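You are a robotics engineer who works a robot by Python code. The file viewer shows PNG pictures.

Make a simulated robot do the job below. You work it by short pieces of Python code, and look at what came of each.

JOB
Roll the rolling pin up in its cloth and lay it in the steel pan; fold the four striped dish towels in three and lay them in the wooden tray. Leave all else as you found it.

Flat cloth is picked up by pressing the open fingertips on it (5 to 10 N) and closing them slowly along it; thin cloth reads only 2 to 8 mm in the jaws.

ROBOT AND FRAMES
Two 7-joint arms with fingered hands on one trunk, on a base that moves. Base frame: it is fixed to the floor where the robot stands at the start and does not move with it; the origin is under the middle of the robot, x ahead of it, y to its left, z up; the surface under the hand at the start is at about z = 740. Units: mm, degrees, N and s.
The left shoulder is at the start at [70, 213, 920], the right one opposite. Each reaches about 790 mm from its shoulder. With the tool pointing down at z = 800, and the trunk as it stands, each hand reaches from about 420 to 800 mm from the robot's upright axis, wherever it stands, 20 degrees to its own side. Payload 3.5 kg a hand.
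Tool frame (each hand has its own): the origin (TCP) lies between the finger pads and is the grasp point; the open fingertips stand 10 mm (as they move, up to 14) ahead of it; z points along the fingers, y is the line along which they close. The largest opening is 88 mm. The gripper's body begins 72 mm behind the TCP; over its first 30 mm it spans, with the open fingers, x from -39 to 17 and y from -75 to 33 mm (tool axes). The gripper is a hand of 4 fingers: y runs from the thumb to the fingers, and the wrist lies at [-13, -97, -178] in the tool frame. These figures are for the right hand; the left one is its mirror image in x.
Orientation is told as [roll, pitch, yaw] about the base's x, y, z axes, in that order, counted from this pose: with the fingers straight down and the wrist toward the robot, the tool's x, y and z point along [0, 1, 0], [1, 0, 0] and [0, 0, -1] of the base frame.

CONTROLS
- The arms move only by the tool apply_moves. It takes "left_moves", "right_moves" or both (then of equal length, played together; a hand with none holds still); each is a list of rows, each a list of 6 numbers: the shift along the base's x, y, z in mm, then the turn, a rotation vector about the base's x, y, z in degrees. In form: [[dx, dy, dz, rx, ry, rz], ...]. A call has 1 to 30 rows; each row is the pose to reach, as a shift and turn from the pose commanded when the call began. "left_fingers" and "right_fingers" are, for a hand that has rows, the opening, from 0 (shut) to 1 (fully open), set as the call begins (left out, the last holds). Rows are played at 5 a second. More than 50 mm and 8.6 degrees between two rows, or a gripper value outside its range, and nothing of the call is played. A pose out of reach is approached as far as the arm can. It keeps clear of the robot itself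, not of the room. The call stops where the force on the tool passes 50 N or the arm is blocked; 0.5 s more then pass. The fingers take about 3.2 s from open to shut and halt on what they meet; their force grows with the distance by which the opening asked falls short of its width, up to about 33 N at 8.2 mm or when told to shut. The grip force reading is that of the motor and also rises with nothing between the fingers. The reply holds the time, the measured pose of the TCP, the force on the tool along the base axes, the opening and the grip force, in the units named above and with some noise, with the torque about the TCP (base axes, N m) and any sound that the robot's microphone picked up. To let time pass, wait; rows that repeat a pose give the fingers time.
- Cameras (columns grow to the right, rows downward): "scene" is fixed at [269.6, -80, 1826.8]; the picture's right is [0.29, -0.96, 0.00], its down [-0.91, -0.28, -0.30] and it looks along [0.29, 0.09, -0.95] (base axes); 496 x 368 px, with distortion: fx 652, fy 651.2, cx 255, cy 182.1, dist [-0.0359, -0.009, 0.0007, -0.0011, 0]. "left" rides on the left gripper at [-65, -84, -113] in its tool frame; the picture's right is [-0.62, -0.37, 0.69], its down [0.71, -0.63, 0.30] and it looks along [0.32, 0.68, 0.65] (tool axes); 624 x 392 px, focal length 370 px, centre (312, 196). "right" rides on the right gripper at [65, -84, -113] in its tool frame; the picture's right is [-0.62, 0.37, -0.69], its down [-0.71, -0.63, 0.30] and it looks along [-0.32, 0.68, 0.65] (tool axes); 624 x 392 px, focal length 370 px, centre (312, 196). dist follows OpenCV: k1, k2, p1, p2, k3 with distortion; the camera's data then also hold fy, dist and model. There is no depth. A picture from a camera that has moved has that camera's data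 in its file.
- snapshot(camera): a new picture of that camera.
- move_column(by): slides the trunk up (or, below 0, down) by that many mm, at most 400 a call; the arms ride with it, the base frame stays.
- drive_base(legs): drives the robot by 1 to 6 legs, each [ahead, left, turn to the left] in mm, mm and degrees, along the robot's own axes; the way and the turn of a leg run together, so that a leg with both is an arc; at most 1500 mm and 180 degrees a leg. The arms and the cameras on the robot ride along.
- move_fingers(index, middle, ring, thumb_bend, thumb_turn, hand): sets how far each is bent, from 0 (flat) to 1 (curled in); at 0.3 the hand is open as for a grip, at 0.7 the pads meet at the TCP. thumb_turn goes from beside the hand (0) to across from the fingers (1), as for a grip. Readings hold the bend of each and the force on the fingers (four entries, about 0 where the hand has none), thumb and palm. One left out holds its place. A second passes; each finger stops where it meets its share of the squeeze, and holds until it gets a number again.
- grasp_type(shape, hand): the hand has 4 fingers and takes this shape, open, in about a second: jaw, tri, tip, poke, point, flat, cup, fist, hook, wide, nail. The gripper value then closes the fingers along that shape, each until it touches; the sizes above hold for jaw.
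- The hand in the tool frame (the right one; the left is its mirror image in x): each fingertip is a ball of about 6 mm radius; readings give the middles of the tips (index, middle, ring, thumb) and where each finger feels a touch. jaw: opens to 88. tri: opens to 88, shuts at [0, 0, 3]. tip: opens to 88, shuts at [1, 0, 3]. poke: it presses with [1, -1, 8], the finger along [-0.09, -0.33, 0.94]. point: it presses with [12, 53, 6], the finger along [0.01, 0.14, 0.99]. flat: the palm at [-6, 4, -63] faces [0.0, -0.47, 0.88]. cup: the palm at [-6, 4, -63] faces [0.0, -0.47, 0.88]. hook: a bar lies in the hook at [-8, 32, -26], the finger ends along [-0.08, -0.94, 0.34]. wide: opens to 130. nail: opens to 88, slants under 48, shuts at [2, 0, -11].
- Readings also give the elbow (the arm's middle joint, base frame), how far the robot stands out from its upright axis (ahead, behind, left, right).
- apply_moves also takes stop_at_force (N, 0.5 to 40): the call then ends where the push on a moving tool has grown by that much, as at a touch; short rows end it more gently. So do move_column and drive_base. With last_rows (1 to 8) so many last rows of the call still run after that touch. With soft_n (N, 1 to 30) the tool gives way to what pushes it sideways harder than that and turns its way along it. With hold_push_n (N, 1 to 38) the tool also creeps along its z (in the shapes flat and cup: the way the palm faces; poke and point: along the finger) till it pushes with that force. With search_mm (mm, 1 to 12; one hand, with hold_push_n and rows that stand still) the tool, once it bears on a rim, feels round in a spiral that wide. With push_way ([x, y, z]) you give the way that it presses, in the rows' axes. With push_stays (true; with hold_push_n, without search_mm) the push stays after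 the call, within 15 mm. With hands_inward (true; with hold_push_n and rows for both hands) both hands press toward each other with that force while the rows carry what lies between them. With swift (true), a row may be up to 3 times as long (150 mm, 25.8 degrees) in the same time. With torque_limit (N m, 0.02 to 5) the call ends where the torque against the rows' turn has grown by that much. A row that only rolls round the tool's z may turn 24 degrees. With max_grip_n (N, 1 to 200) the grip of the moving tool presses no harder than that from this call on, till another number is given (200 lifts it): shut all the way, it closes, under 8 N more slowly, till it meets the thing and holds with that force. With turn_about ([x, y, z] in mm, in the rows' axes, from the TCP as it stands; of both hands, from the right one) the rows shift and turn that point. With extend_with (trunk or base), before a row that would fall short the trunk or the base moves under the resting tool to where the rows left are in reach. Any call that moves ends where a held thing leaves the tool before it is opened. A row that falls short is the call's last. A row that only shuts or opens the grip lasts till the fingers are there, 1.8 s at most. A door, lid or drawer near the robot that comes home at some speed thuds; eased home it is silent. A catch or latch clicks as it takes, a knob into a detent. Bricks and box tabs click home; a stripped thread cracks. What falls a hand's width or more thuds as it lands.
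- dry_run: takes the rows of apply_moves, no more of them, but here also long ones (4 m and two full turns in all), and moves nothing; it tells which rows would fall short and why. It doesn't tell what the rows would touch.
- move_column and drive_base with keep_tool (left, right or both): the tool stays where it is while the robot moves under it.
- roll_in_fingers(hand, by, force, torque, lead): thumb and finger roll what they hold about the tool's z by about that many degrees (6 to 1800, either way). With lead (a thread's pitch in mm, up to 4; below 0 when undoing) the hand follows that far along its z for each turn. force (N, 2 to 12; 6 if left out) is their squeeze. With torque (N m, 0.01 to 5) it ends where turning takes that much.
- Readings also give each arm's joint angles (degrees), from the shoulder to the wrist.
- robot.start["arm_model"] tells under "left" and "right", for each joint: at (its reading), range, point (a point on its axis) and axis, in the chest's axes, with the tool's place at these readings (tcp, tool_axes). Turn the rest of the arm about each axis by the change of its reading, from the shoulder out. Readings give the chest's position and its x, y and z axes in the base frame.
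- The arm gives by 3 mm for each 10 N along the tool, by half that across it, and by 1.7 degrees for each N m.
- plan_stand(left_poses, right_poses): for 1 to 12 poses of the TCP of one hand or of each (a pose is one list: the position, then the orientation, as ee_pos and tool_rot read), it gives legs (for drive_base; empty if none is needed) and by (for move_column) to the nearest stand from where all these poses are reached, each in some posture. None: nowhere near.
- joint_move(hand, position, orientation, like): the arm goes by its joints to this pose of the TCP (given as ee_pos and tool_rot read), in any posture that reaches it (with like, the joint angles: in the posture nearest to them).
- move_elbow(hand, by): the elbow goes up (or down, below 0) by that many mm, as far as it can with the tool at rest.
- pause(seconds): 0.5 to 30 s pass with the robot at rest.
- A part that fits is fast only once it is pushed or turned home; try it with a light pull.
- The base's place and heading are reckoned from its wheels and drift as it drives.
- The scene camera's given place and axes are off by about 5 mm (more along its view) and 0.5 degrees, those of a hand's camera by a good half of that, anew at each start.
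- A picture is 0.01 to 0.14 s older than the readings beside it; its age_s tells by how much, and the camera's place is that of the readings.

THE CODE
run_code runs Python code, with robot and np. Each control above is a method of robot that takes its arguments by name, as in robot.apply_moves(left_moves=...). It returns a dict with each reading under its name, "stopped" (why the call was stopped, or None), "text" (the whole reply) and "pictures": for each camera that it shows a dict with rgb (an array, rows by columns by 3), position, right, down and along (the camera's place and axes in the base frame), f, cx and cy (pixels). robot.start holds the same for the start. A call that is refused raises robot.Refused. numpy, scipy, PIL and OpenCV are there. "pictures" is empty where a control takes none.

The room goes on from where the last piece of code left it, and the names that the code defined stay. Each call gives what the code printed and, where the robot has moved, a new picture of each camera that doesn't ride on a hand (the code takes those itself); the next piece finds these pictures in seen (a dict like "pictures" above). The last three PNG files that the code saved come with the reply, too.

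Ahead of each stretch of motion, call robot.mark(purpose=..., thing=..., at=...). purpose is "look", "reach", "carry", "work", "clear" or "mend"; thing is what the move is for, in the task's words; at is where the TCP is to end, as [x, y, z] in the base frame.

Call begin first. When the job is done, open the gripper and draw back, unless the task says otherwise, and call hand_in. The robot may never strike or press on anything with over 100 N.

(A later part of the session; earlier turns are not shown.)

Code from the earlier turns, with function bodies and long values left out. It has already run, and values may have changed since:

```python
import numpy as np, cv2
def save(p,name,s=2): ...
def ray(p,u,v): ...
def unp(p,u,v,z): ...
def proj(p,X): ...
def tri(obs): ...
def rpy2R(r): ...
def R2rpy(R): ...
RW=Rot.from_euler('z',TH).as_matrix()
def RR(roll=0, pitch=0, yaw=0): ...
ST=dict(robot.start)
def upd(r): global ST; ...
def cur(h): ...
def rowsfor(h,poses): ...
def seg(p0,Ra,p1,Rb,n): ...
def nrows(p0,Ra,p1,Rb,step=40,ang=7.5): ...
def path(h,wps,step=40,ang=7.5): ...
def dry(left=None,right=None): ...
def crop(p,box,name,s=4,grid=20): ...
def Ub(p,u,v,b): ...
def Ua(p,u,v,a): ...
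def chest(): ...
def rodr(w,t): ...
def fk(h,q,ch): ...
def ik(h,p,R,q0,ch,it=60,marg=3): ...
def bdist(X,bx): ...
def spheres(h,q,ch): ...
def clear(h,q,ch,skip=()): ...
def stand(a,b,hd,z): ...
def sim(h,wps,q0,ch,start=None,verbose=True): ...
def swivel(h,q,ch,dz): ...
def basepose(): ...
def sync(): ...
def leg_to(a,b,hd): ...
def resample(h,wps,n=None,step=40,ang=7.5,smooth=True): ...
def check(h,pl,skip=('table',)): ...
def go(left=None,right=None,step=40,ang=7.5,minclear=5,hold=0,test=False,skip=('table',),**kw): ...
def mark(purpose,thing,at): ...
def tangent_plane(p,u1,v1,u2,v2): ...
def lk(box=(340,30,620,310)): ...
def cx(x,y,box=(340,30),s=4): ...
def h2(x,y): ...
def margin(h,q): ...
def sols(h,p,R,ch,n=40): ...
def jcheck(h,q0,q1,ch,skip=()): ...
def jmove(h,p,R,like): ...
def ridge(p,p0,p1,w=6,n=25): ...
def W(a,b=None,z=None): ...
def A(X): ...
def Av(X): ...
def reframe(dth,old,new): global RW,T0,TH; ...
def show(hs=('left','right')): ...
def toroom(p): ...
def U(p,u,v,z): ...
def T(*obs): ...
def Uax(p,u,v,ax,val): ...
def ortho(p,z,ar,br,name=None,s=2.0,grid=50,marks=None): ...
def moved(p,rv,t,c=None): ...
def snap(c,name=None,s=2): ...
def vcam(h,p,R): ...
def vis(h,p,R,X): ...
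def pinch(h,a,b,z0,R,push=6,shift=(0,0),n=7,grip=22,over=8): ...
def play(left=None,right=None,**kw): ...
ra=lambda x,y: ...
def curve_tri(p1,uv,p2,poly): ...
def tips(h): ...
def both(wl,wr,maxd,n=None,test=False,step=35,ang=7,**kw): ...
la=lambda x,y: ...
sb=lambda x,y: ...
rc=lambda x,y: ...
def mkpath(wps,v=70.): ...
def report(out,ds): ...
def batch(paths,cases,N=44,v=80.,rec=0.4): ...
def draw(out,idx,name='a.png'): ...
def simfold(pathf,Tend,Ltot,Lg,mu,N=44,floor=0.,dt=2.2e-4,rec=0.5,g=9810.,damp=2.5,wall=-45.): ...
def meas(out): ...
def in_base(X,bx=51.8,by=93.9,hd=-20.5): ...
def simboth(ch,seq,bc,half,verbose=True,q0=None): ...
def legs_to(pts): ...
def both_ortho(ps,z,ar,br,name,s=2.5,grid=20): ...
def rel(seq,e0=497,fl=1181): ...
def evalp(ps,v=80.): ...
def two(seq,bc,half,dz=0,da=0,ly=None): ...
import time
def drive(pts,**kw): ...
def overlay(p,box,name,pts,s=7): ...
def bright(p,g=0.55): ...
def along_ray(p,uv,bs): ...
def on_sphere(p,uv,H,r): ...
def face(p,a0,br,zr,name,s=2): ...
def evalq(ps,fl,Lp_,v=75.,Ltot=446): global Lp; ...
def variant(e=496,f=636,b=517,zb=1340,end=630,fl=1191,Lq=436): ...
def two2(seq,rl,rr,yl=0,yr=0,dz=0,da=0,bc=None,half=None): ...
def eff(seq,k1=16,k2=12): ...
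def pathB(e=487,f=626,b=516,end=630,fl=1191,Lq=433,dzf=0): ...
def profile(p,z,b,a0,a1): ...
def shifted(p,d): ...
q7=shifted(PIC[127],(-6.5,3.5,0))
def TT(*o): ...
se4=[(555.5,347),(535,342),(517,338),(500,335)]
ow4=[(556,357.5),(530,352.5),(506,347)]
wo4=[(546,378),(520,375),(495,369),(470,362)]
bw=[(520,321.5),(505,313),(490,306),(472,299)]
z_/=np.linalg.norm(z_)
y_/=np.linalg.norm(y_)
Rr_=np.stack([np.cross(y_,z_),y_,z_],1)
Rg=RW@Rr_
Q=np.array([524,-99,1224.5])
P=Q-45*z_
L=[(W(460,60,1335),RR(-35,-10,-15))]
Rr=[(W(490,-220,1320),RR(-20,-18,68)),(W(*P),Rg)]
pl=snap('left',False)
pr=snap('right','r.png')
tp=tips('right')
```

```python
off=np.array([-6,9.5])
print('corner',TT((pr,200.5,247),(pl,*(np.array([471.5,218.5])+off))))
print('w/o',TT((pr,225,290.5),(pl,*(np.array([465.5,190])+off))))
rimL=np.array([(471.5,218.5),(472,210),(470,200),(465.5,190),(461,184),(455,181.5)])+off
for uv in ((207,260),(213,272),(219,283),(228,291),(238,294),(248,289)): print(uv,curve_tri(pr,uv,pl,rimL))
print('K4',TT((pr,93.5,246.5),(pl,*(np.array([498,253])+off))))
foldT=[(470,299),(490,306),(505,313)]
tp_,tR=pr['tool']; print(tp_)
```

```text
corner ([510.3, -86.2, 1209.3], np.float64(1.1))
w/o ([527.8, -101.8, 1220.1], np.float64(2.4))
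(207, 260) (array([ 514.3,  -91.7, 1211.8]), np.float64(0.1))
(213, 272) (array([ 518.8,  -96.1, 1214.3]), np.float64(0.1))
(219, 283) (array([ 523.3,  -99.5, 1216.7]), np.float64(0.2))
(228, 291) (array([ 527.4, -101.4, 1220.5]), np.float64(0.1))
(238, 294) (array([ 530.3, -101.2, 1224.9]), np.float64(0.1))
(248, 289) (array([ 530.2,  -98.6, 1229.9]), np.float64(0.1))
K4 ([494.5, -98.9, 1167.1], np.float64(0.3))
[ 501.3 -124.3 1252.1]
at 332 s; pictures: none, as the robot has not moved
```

```python
Q=np.array([527.7,-92.8,1219.8])
mark('reach','orange striped dish towel',Q)
r=go(right=[(W(*(Q-22*z_)),Rg),(W(*Q),Rg)],step=10,skip=('shelf',),minclear=0); show(['right'])
pl=snap('left',False); pr=snap('right',False)
crop(pl,(400,130,540,270),'c1.png',6); crop(pr,(170,170,370,350),'c2.png',5)
```

```text
t 334.2 stop  base [-114.1 -250.5   -0.5] chest z 1270.3
  right [ 527.7  -94.8 1218.7] rpy [-41.4 -31.6 107.1] F [0.4 1.  0.2] w 18.4 gf 0.1 elb [ 242. -470. 1319.] q [ 101.    6.   69.   56.   -8.  -28. -108.]
pic 157 left at [ 361.1   97.9 1447.8]
pic 158 right at [ 436.4 -220.5 1210.4]
at 334 s; pictures: scene, c1.png, c2.png
```

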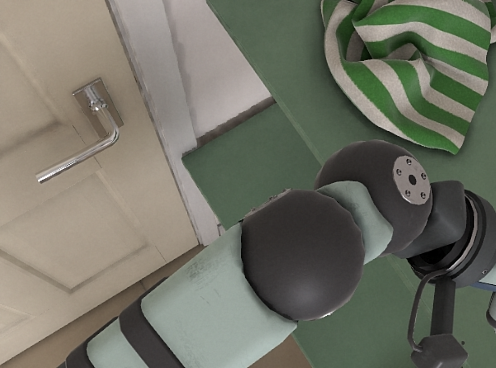

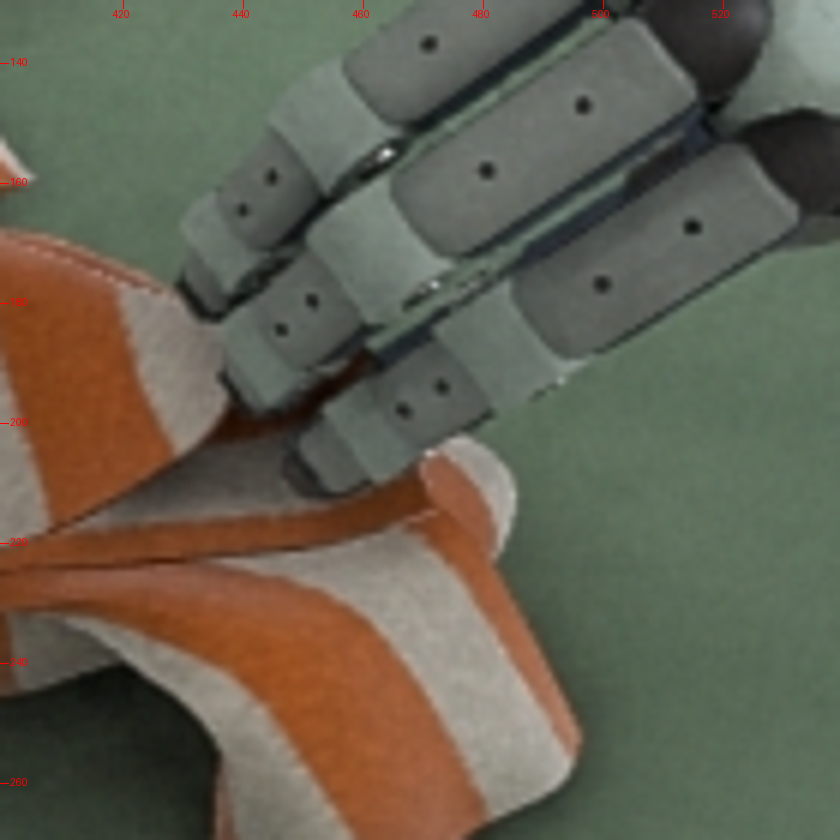

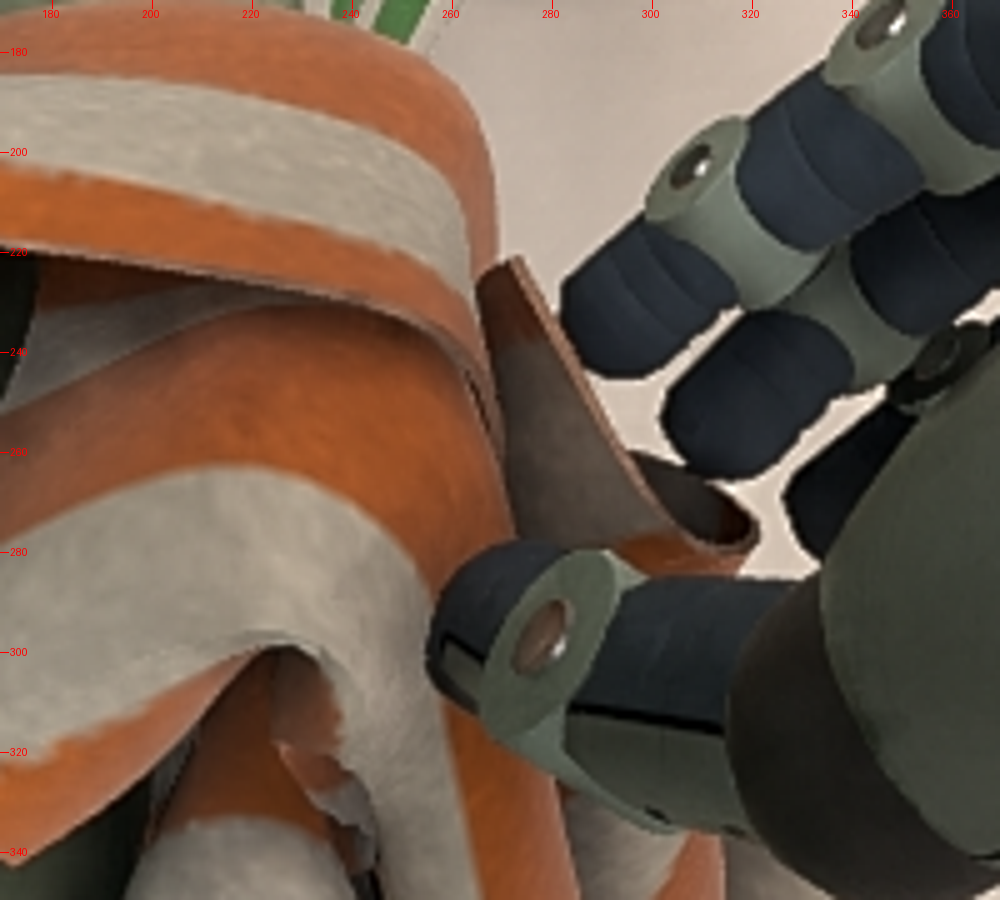

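```python
Q=np.array([526.5,-89.5,1219])
r=play(right=[(W(*Q),Rg)]*5,right_fingers=0.0,max_grip_n=22); show(['right']); print(ST['right_fingertips'])
mark('carry','orange striped dish towel',(520,-95,1290))
r=go(right=[(W(523,-92,1245),Rg),(W(520,-95,1290),RR(-28,-30,92))],step=18,skip=('shelf',),minclear=0); show(['right'])
pl=snap('left','l.png'); pr=snap('right','r.png')
```

```text
t 335.7 stop  base [-114.1 -250.5   -0.5] chest z 1270.3
  right [ 526.8  -89.2 1219. ] rpy [-41.4 -31.6 107.1] F [0.3 0.5 0.3] w 0.0 gf 21.7 elb [ 243. -465. 1319.] q [ 101.    6.   69.   55.   -8.  -28. -108.]
[[5.2, 1.3, 2.3], [-8.5, 2.3, 5.0], [-23.3, -1.2, 1.1], [-0.2, -7.0, 2.7]]
t 337.3 stop  base [-114.1 -250.5   -0.5] chest z 1270.3
  right [ 519.8  -94.7 1290.9] rpy [-27.9 -29.8  91.7] F [ 0.4  0.2 -0.4] w 0.0 gf 21.5 elb [ 226. -459. 1380.] q [114.   4.  70.  55.   6. -27. -91.]
pic 159 left at [ 361.4   97.2 1447.9]
pic 160 right at [ 412.4 -206.5 1309.5]
at 338 s; pictures: scene, l.png, r.png
```

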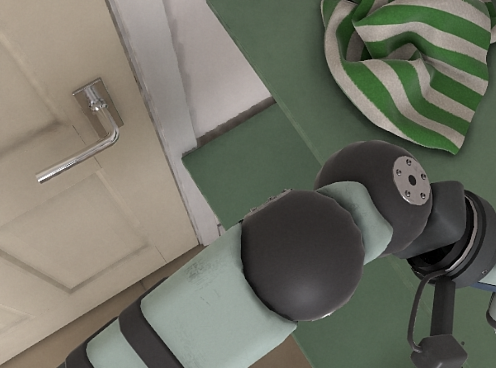

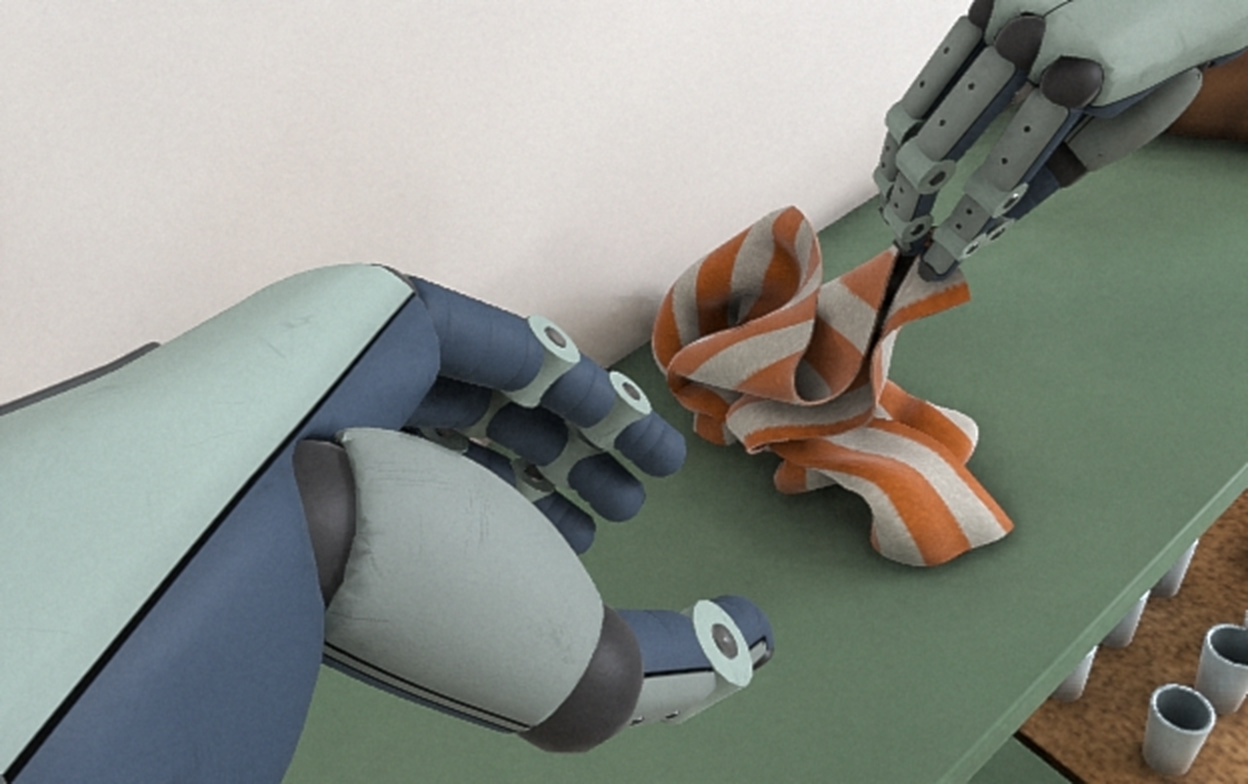

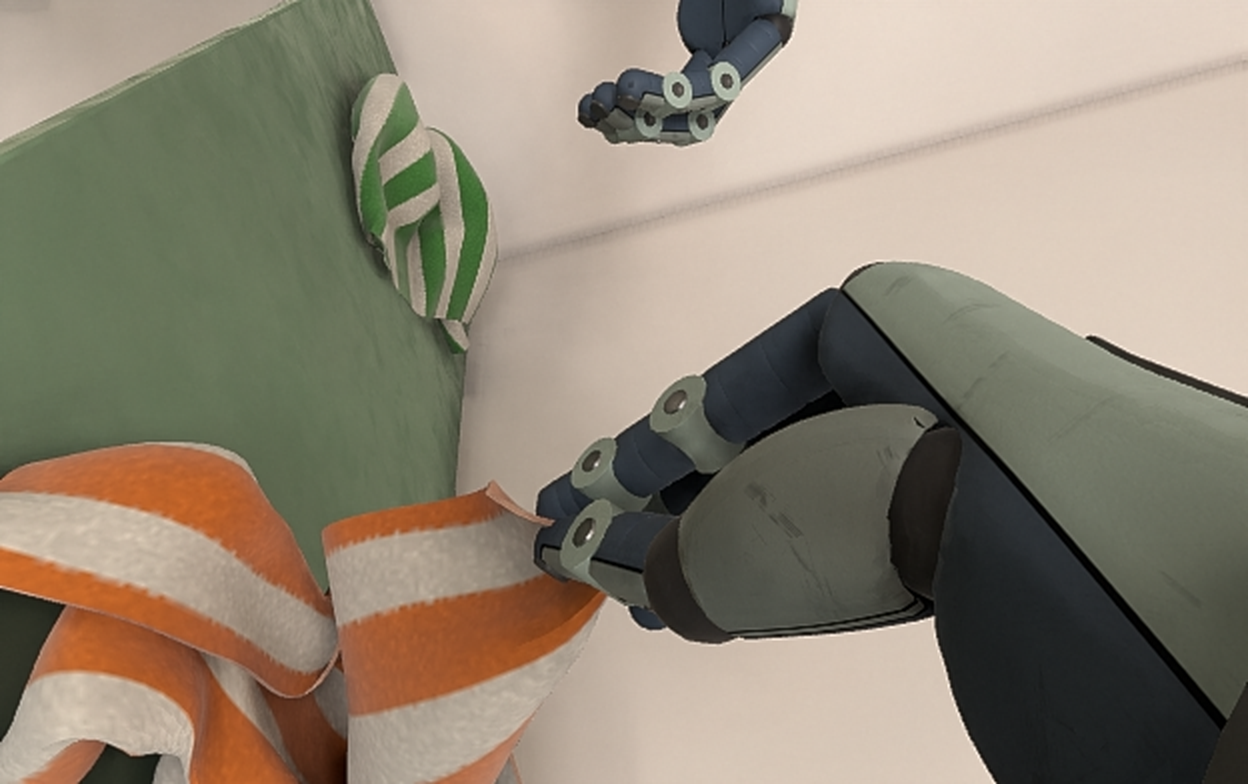

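```python
Rr=[(W(505,-95,1370),RR(0,-28,62)),(W(480,-85,1440),RR(30,-18,35)),(W(468,-70,1480),RR(50,-8,15))]
L=[(W(450,130,1335),RR(-50,-3,-5))]
if go(left=L,right=Rr,step=20,test=True,skip=()):
    mark('carry','orange striped dish towel',(470,70,1480))
    r=go(left=L,right=Rr,step=20,skip=()); show()
    pl=snap('left','l0.png')
```

```text
check left 13 rows (np.float64(0.2115848596330825), (169, 'shelf', 'palm'), array([133.,  52.,  57.,  44.,  57., -65., -57.]))
check right 13 rows (np.float64(0.19092292582388337), (140, 'shelf', 'cam'), array([130., -20.,  68.,   9.,  33., -54.,  -6.]))
t 341.8 stop  base [-114.1 -250.5   -0.5] chest z 1270.1
  left [ 450.6  126.8 1334.8] rpy [-49.9  -2.9  -4.8] F [0.2 0.  0.1] w 30.3 gf 0.0 elb [ 111.  180. 1396.] q [133.  52.  59.  44.  60. -63. -59.]
  right [ 467.3  -70.4 1480.2] rpy [50.  -8.1 14.9] F [-0.2 -0.3  0.3] w 0.0 gf 22.0 elb [ 165. -380. 1457.] q [133. -11.  68.  28.  26. -46.   3.]
pic 161 left at [ 365.1  179.2 1453.2]
at 342 s; pictures: scene, l0.png
```

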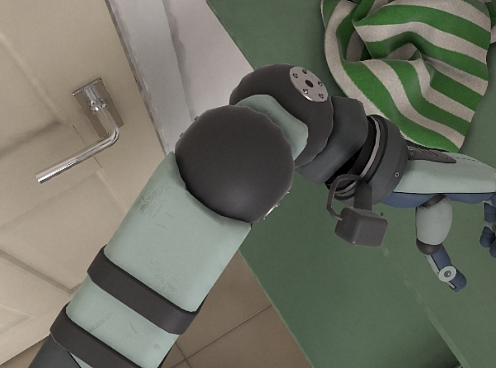

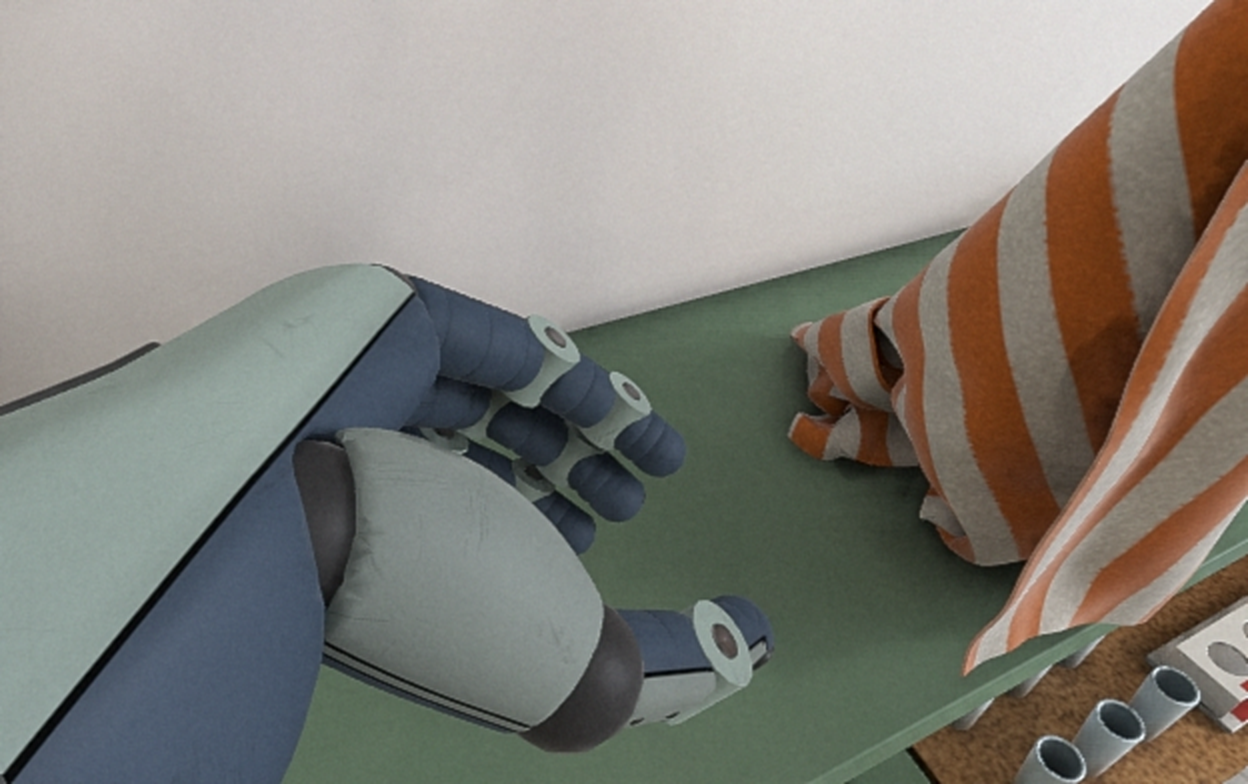

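```python
upd(robot.pause(seconds=2.5))
pl1=snap('left',False); time.sleep(.3); pl=snap('left','l.png'); print(np.abs(pl['rgb'].astype(int)-pl1['rgb'].astype(int))[200:370,470:624].mean())
crop(pl,(450,200,624,370),'c1.png',6); pr=snap('right','r.png')
```

```text
pic 162 left at [ 365.2  179.4 1453. ]
pic 163 left at [ 365.2  179.4 1453. ]
12.083778966131907
pic 164 right at [ 381.4 -139.4 1590.1]
at 345 s; pictures: scene, l.png, c1.png, r.png
```

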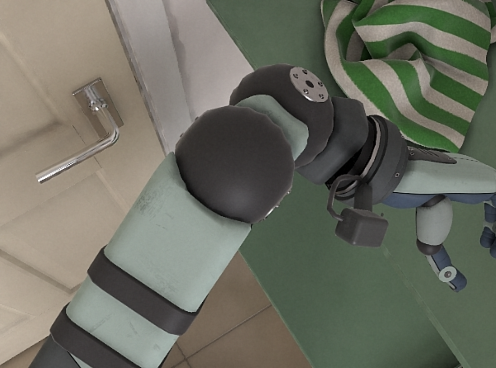

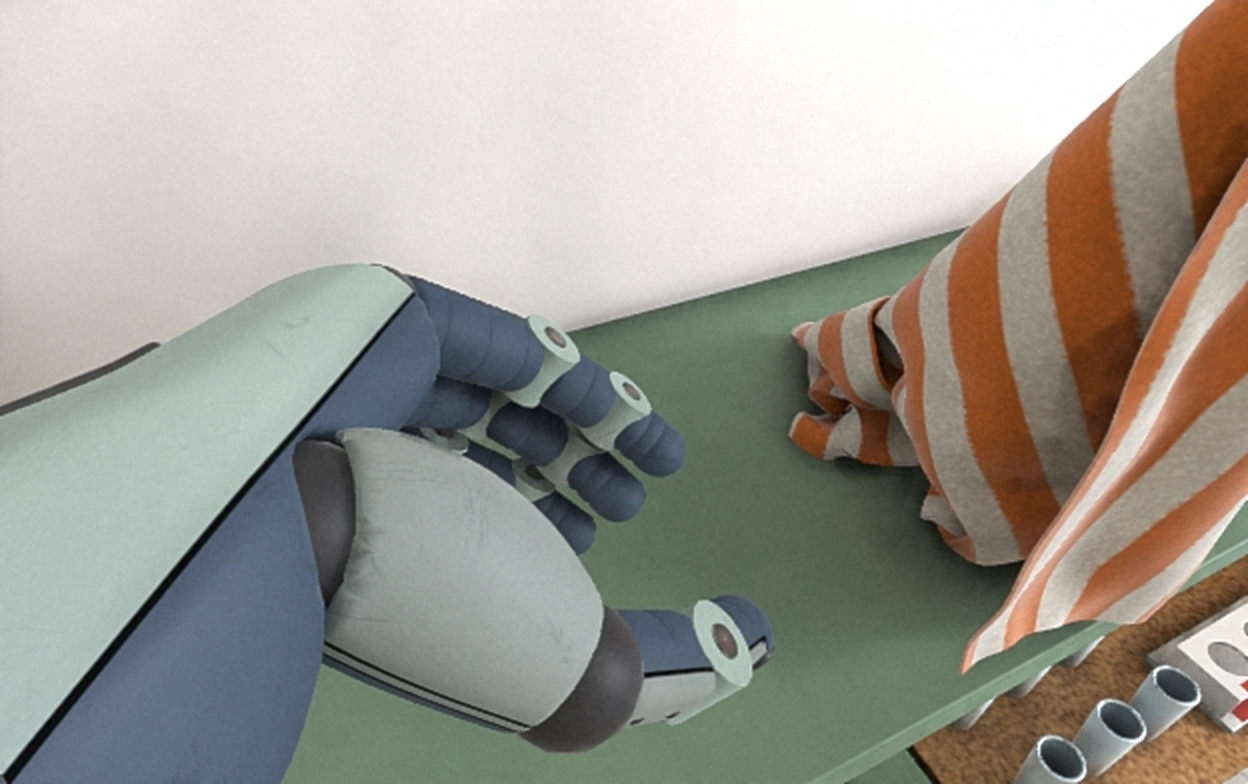

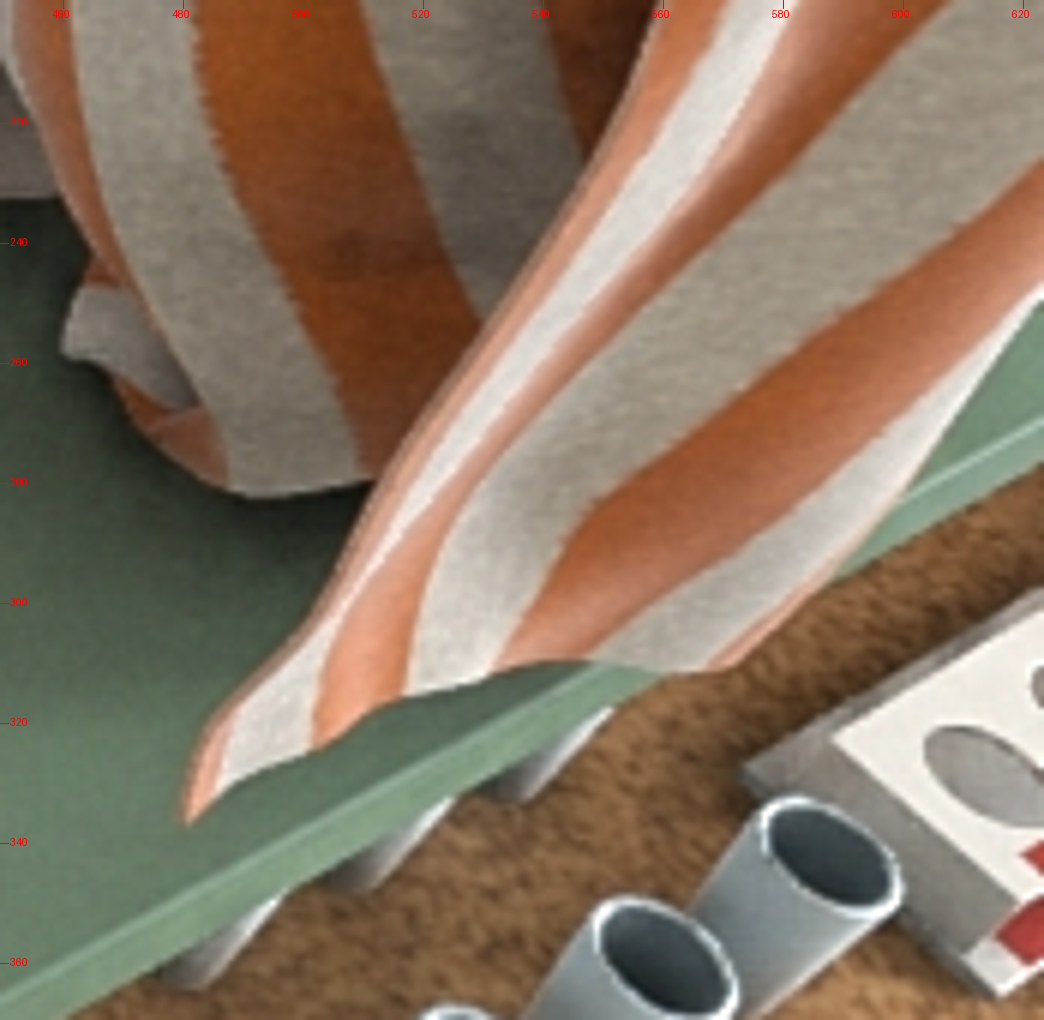

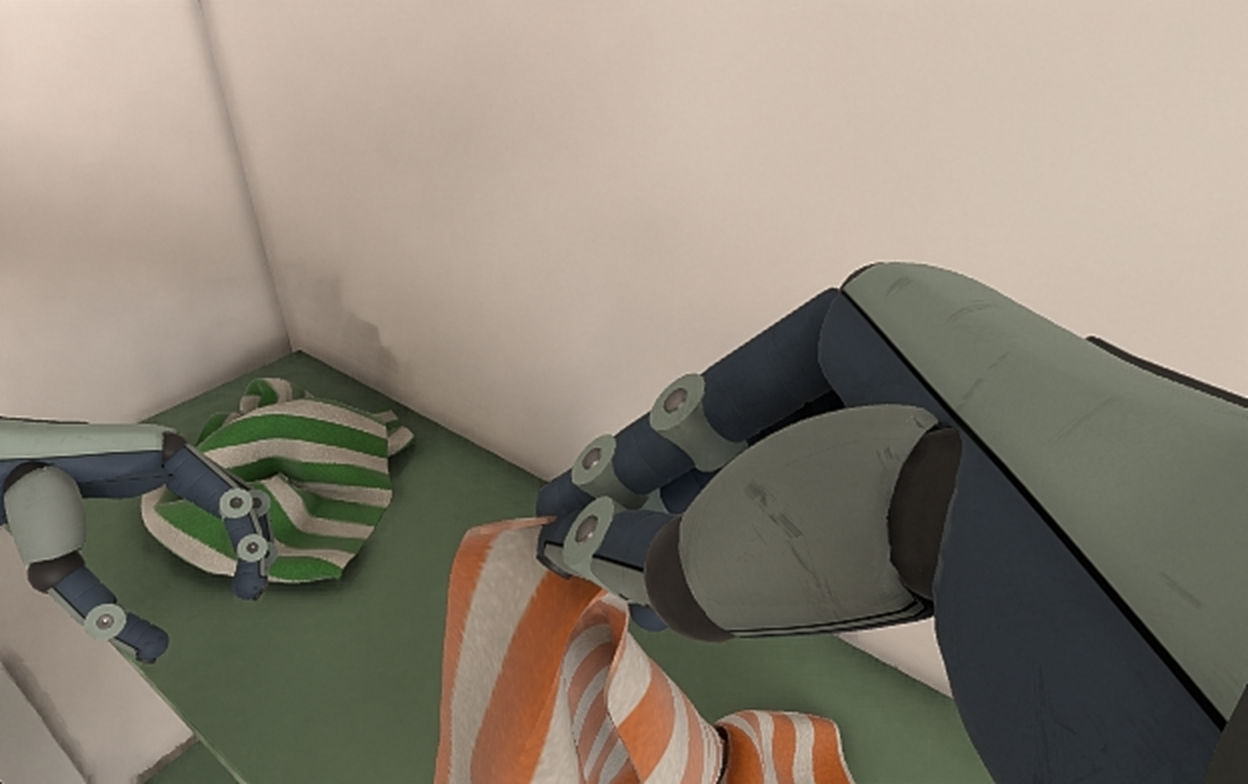

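```python
pl=snap('left',False); plA=pl; crop(pl,(450,260,560,350),'c1.png',8)
H=A(cur('right')[0]); print(H)
for L0 in (266,272,278):
    print(L0,[np.round(on_sphere(pl,uv,H,np.hypot(L0,m-25))).tolist() for uv,m in (((480.5,337),0),((485,332),8),((502.5,324),27),((517,315.5),48),((532,311.5),67),((549,309.5),88),((567,311.5),107))])
```

```text
pic 165 left at [ 365.2  179.4 1453. ]
[ 467.3  -69.8 1480.1]
266 [[429.0, 24.0, 1233.0], [431.0, 17.0, 1231.0], [432.0, -3.0, 1225.0], [434.0, -22.0, 1220.0], [433.0, -39.0, 1215.0], [430.0, -57.0, 1210.0], [423.0, -72.0, 1205.0]]
272 [[432.0, 17.0, 1224.0], [434.0, 10.0, 1222.0], [434.0, -9.0, 1217.0], [436.0, -28.0, 1212.0], [435.0, -45.0, 1208.0], [431.0, -63.0, 1203.0], [425.0, -78.0, 1199.0]]
278 [[435.0, 11.0, 1215.0], [437.0, 4.0, 1213.0], [437.0, -15.0, 1209.0], [438.0, -35.0, 1205.0], [437.0, -51.0, 1201.0], [433.0, -69.0, 1197.0], [426.0, -84.0, 1194.0]]
at 345 s; pictures: c1.png
```

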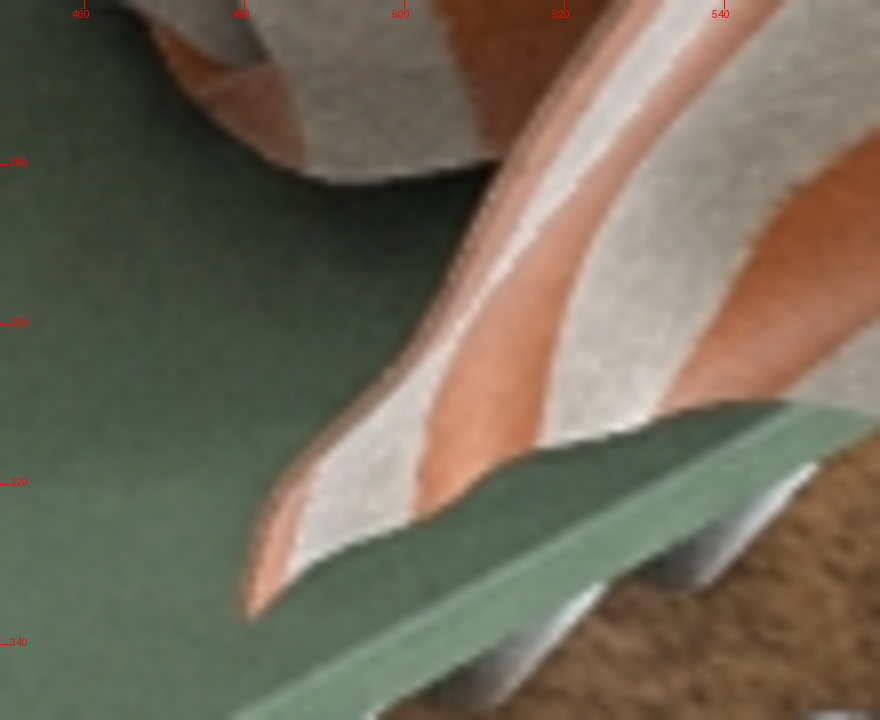

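```python
Rg=RR(-68,0,6); Rr_=RW.T@Rg; Q=np.array([435,0.5,1233.]); P=Q-55*Rr_[:,2]
mark('reach','orange striped dish towel',Q)
if go(left=[(W(*P),Rg),(W(*Q),Rg)],test=True,skip=()):
    r=go(left=[(W(*P),Rg)],step=25,skip=(),left_fingers=0.35); show(['left'])
    pl=snap('left',False); overlay(pl,(300,180,520,380),'c1.png',[(t,'yellow') for t in tips('left')]+[((432,17,1224),'cyan')],5)
```

```text
check left 5 rows (np.float64(0.19087453647521468), (50, 'shelf', 'palm'), array([ 94.,  78.,  94., 101.,  26., -21., -18.]))
t 347.0 stop  base [-114.1 -250.5   -0.5] chest z 1270.1
  left [ 429.    52.  1253.1] rpy [-68.1   0.1   6. ] F [ 0.1 -0.   0.1] w 30.3 gf 0.0 elb [  28.  250. 1286.] q [102.  81.  90.  95.  30. -30. -21.]
pic 166 left at [ 338.1  123.5 1356.1]
at 347 s; pictures: scene, c1.png
```

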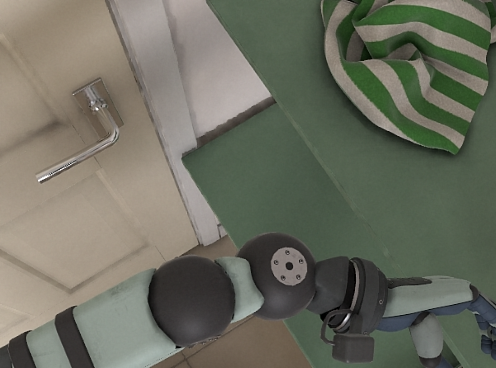

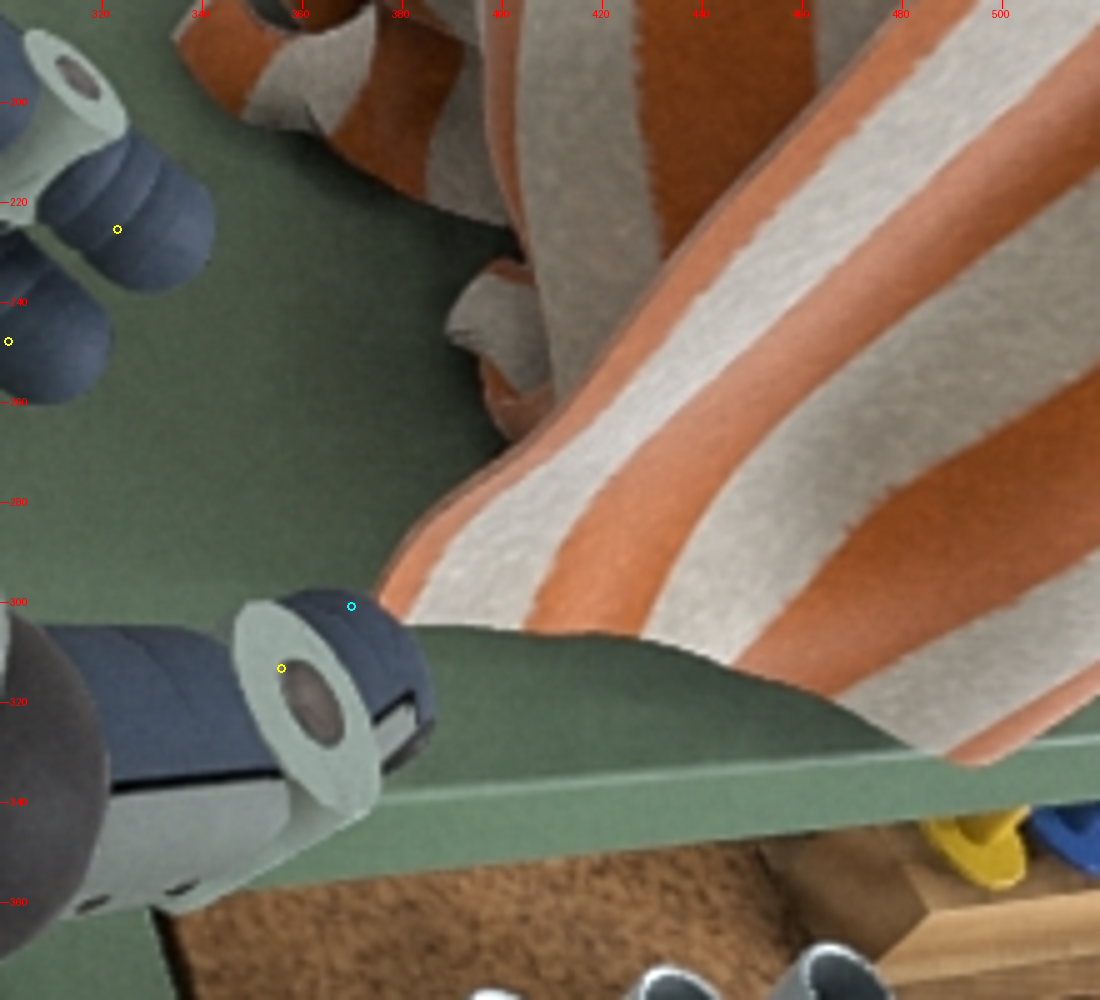

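```python
for a_,b_ in (((485,332),(381,304.5)),((502.5,324),(404.5,306)),((517,315.5),(427.5,307)),((532,311.5),(446,312.5)),((549,309.5),(466.5,318.5)),((567,311.5),(488.5,331))):
    print(TT((plA,*a_),(pl,*b_)))
hemA=[(480.5,337),(480.5,329),(484,320),(490,313.5),(499,305),(505,294),(512,279),(527,260)]
for uv in ((376,297),(381,287),(390,278),(403,269),(418,251)): print(uv,curve_tri(pl,uv,plA,hemA))
```

```text
([436.1, 4.2, 1214.4], np.float64(1.2))
([435.7, -12.8, 1212.7], np.float64(0.3))
([437.1, -32.2, 1208.5], np.float64(1.0))
([436.0, -49.7, 1203.3], np.float64(0.4))
([431.6, -64.4, 1202.1], np.float64(0.3))
([425.2, -81.7, 1196.6], np.float64(1.1))
(376, 297) (array([ 439.5,    6.1, 1216.7]), np.float64(0.0))
(381, 287) (array([ 439.8,    6.8, 1224.7]), np.float64(0.1))
(390, 278) (array([ 439.2,    5.5, 1232.6]), np.float64(0.1))
(403, 269) (array([ 438.4,    2. , 1240.4]), np.float64(0.0))
(418, 251) (array([ 439.4,   -0.9, 1252.5]), np.float64(0.0))
at 347 s; pictures: none, as the robot has not moved
```

```python
Q=np.array([438,-3.2,1227.6])
r=go(left=[(W(*(Q-25*Rr_[:,2])),Rg),(W(*Q),Rg)],step=12,skip=()); show(['left'])
pl=snap('left',False); overlay(pl,(260,170,440,350),'c1.png',[(t,'yellow') for t in tips('left')]+[((437,11,1215),'cyan'),((438.5,-6,1226.5),'magenta')],5)
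```

```text
t 349.0 stop  base [-114.  -250.6   -0.5] chest z 1270.1
  left [ 437.7   -2.1 1227.8] rpy [-68.1   0.1   6. ] F [ 0.1 -0.   0.1] w 30.3 gf 0.0 elb [  43.  245. 1283.] q [ 99.  78.  88. 102.  23. -21. -17.]
pic 167 left at [ 346.2   69.7 1330.9]
at 349 s; pictures: scene, c1.png
```

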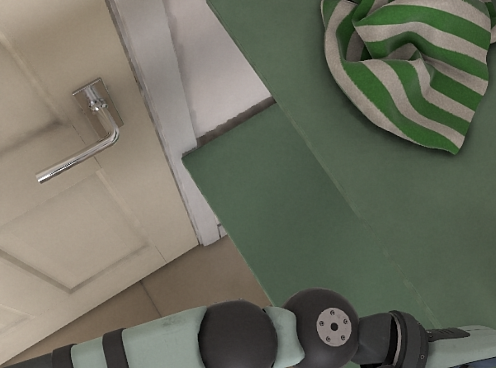

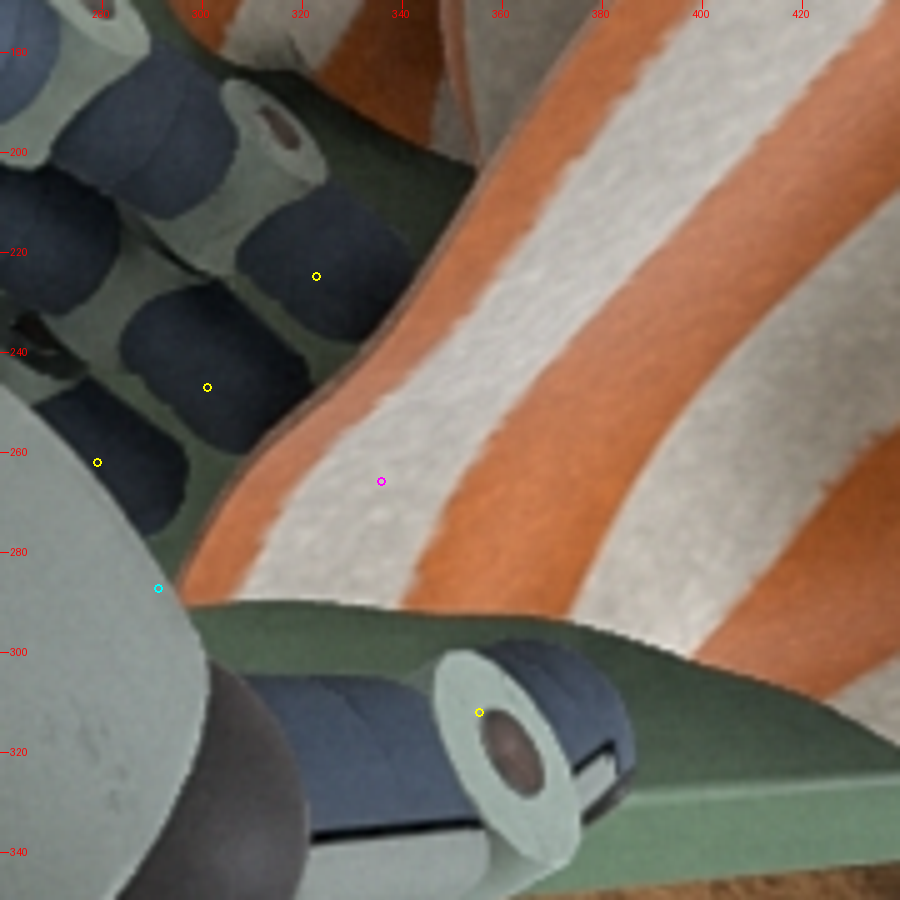

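```python
r=play(left=[(W(*Q),Rg)]*6,left_fingers=0.0,max_grip_n=22); show(); print(ST['left_fingertips'],np.linalg.norm(cur('left')[0]-cur('right')[0]))
wl=[(W(432,-5,1275),RR(-55,-3,2)),(W(415,-25,1385),RR(-28,-8,-6)),(W(398,-80,1518),RR(0,-14,-15))]
wr=[(W(450,-120,1490),RR(46,-10,15)),(W(422,-228,1508),RR(36,-12,15)),(W(398,-326,1522),RR(25,-14,18))]
if ST['left_gripper_force']>15 and both(wl,wr,265,test=True,step=22):
    mark('work','orange striped dish towel',(398,-203,1520))
    r=both(wl,wr,265,step=22); upd(robot.pause(seconds=1.0)); show()
    pl=snap('left','l.png'); pr=snap('right','r.png'); print(ST['left_fingertips'],ST['right_fingertips'])
```

```text
t 351.6 stop  base [-114.  -250.6   -0.5] chest z 1270.1
  left [ 437.8   -2.2 1227.8] rpy [-68.1   0.1   5.9] F [0.2 0.  0.2] w 0.0 gf 21.9 elb [  43.  245. 1283.] q [ 99.  78.  88. 102.  23. -21. -17.]
  right [ 467.7  -70.  1479.8] rpy [50.  -8.1 14.9] F [-0.1 -0.2  0.3] w 0.0 gf 22.3 elb [ 165. -379. 1456.] q [133. -11.  67.  28.  26. -46.   3.]
[[-6.5, 2.5, 3.0], [10.3, -2.8, 1.6], [24.2, -0.8, -0.5], [0.4, -4.7, 1.5]] 262.6670896781704
15 rows, dist 232 254 (np.float64(0.20761479832871282), (67, 'shelf', 'palm'), array([158.,  18.,  68.,  51.,  81., -33., -66.])) (np.float64(0.2648804584306301), (229, 'bwall', 'palm'), array([159.,  23.,  56.,  66.,  41., -50., -24.])) every row is in reach
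t 357.3 stop  base [-114.  -250.6   -0.5] chest z 1270.1
  left [ 398.2  -80.6 1518.7] rpy [ -0.  -14.1 -14.8] F [ 0.1 -0.  -0.1] w 0.0 gf 21.8 elb [  57.   34. 1538.] q [162.  19.  59.  56.  73. -39. -60.]
  right [ 397.3 -326.2 1522.3] rpy [ 24.9 -13.8  17.8] F [ 0.1 -0.1 -0.4] w 0.0 gf 22.1 elb [  61. -553. 1530.] q [160.  22.  54.  66.  38. -50. -22.]
pic 168 left at [ 276.6 -115.9 1608.6]
pic 169 right at [ 285.9 -350.  1629. ]
[[-6.0, 2.2, 4.2], [10.3, -2.8, 1.6], [24.2, -0.8, -0.5], [0.2, -0.6, 0.6]] [[6.2, 2.2, 3.5], [-10.0, -0.3, 2.6], [-22.8, -0.2, -0.2], [1.8, -3.1, 2.5]]
at 357 s; pictures: scene, l.png, r.png
```

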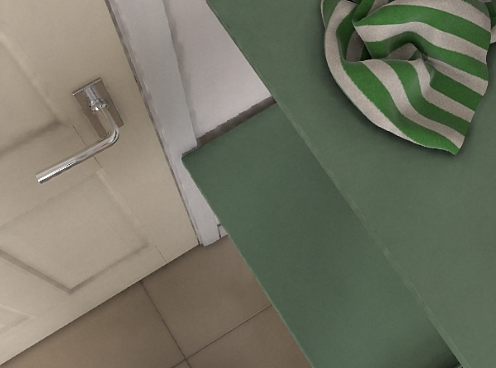

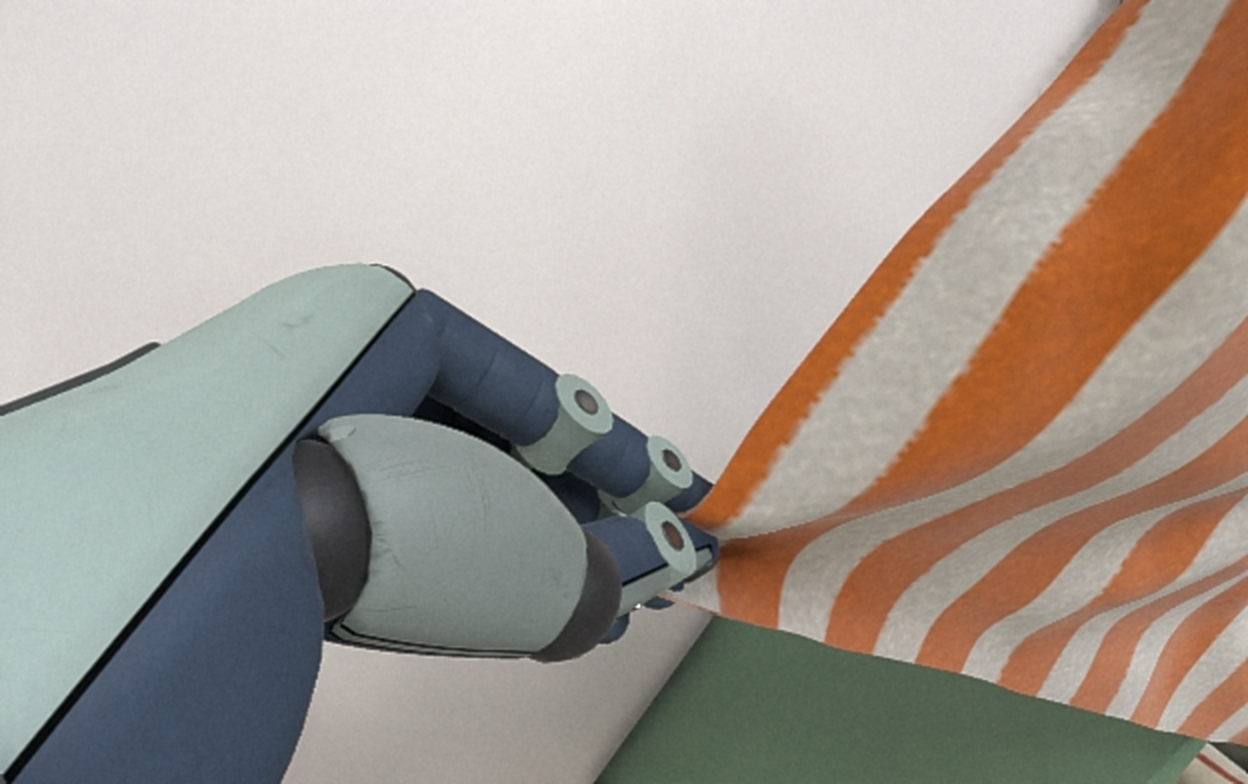

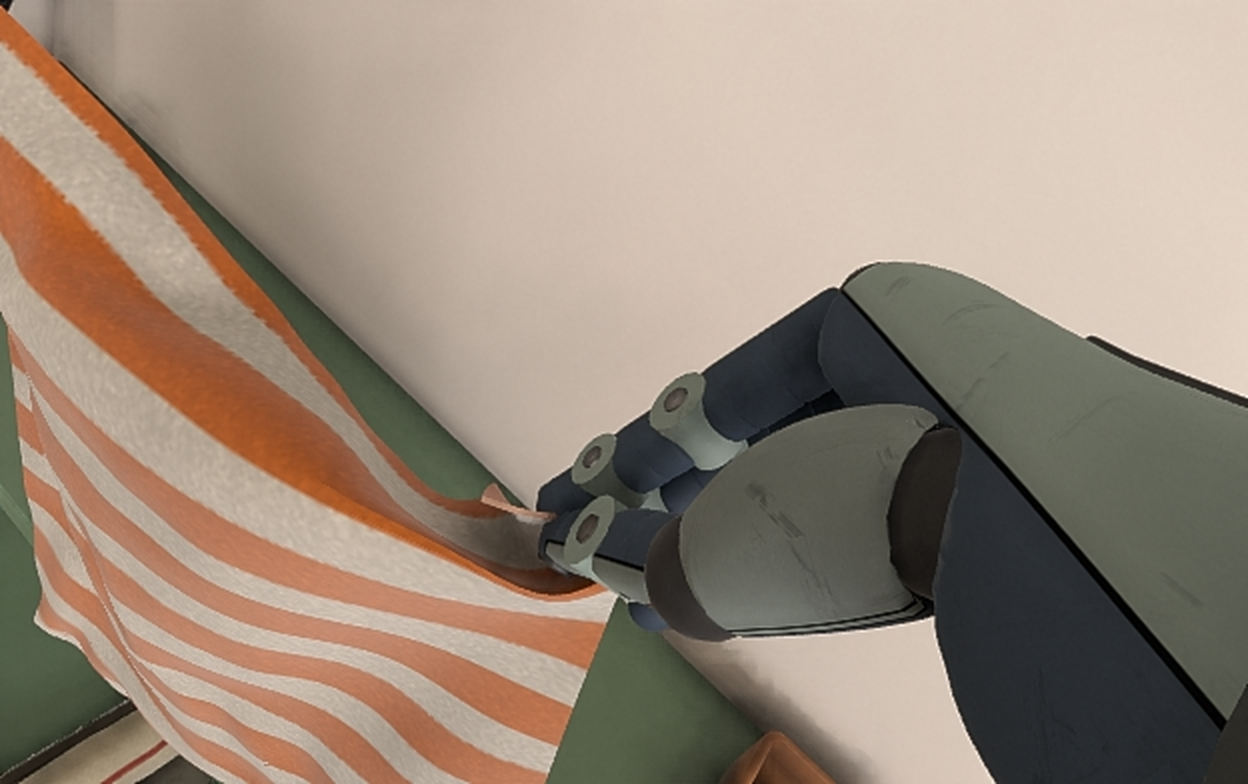

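```python
pl=snap('left',False); pr=snap('right',False)
crop(pr,(190,220,350,392),'c1.png',6); crop(pl,(300,220,480,350),'c2.png',6)
Hl=A(cur('left')[0]); Hr=A(cur('right')[0])
def edge_fit(p,H_,obs,side):
    # edge hangs straight down: find its offset (da,db) and the material coordinate at hand level
    from scipy.optimize import least_squares
    def res(x):
        X=np.array([[H_[0]+x[0]+x[3]*(m-x[2]),H_[1]+x[1]+x[4]*(m-x[2]),H_[2]-(m-x[2])] for uv,m in obs])
        return np.r_[(proj(p,X)-np.array([o[0] for o in obs],float)).ravel(),x[3]*30,x[4]*30]
    s=least_squares(res,[5,15*side,20,0,0]); return np.round(s.x,2),round(float(np.abs(s.fun).max()),1)
print('L',edge_fit(pl,Hl,(((390,314),48),((412,321.5),67),((437,327),88),((458,331.5),107),((481,336),129),((498,341),148),((518,348),169),((534,352),188)),1))
print('R',edge_fit(pr,Hr,(((302,312),67),((293,334),88),((286,353),107),((280,372),129)),-1))
```

```text
pic 170 left at [ 276.6 -115.9 1608.6]
pic 171 right at [ 285.9 -350.  1629. ]
L (array([ 27.1,  28.4, -23.6,  -0. ,  -0.1]), 4.3)
R (array([35. , -1.2,  6.8,  0.1, -0.2]), 5.4)
at 357 s; pictures: c1.png, c2.png
```

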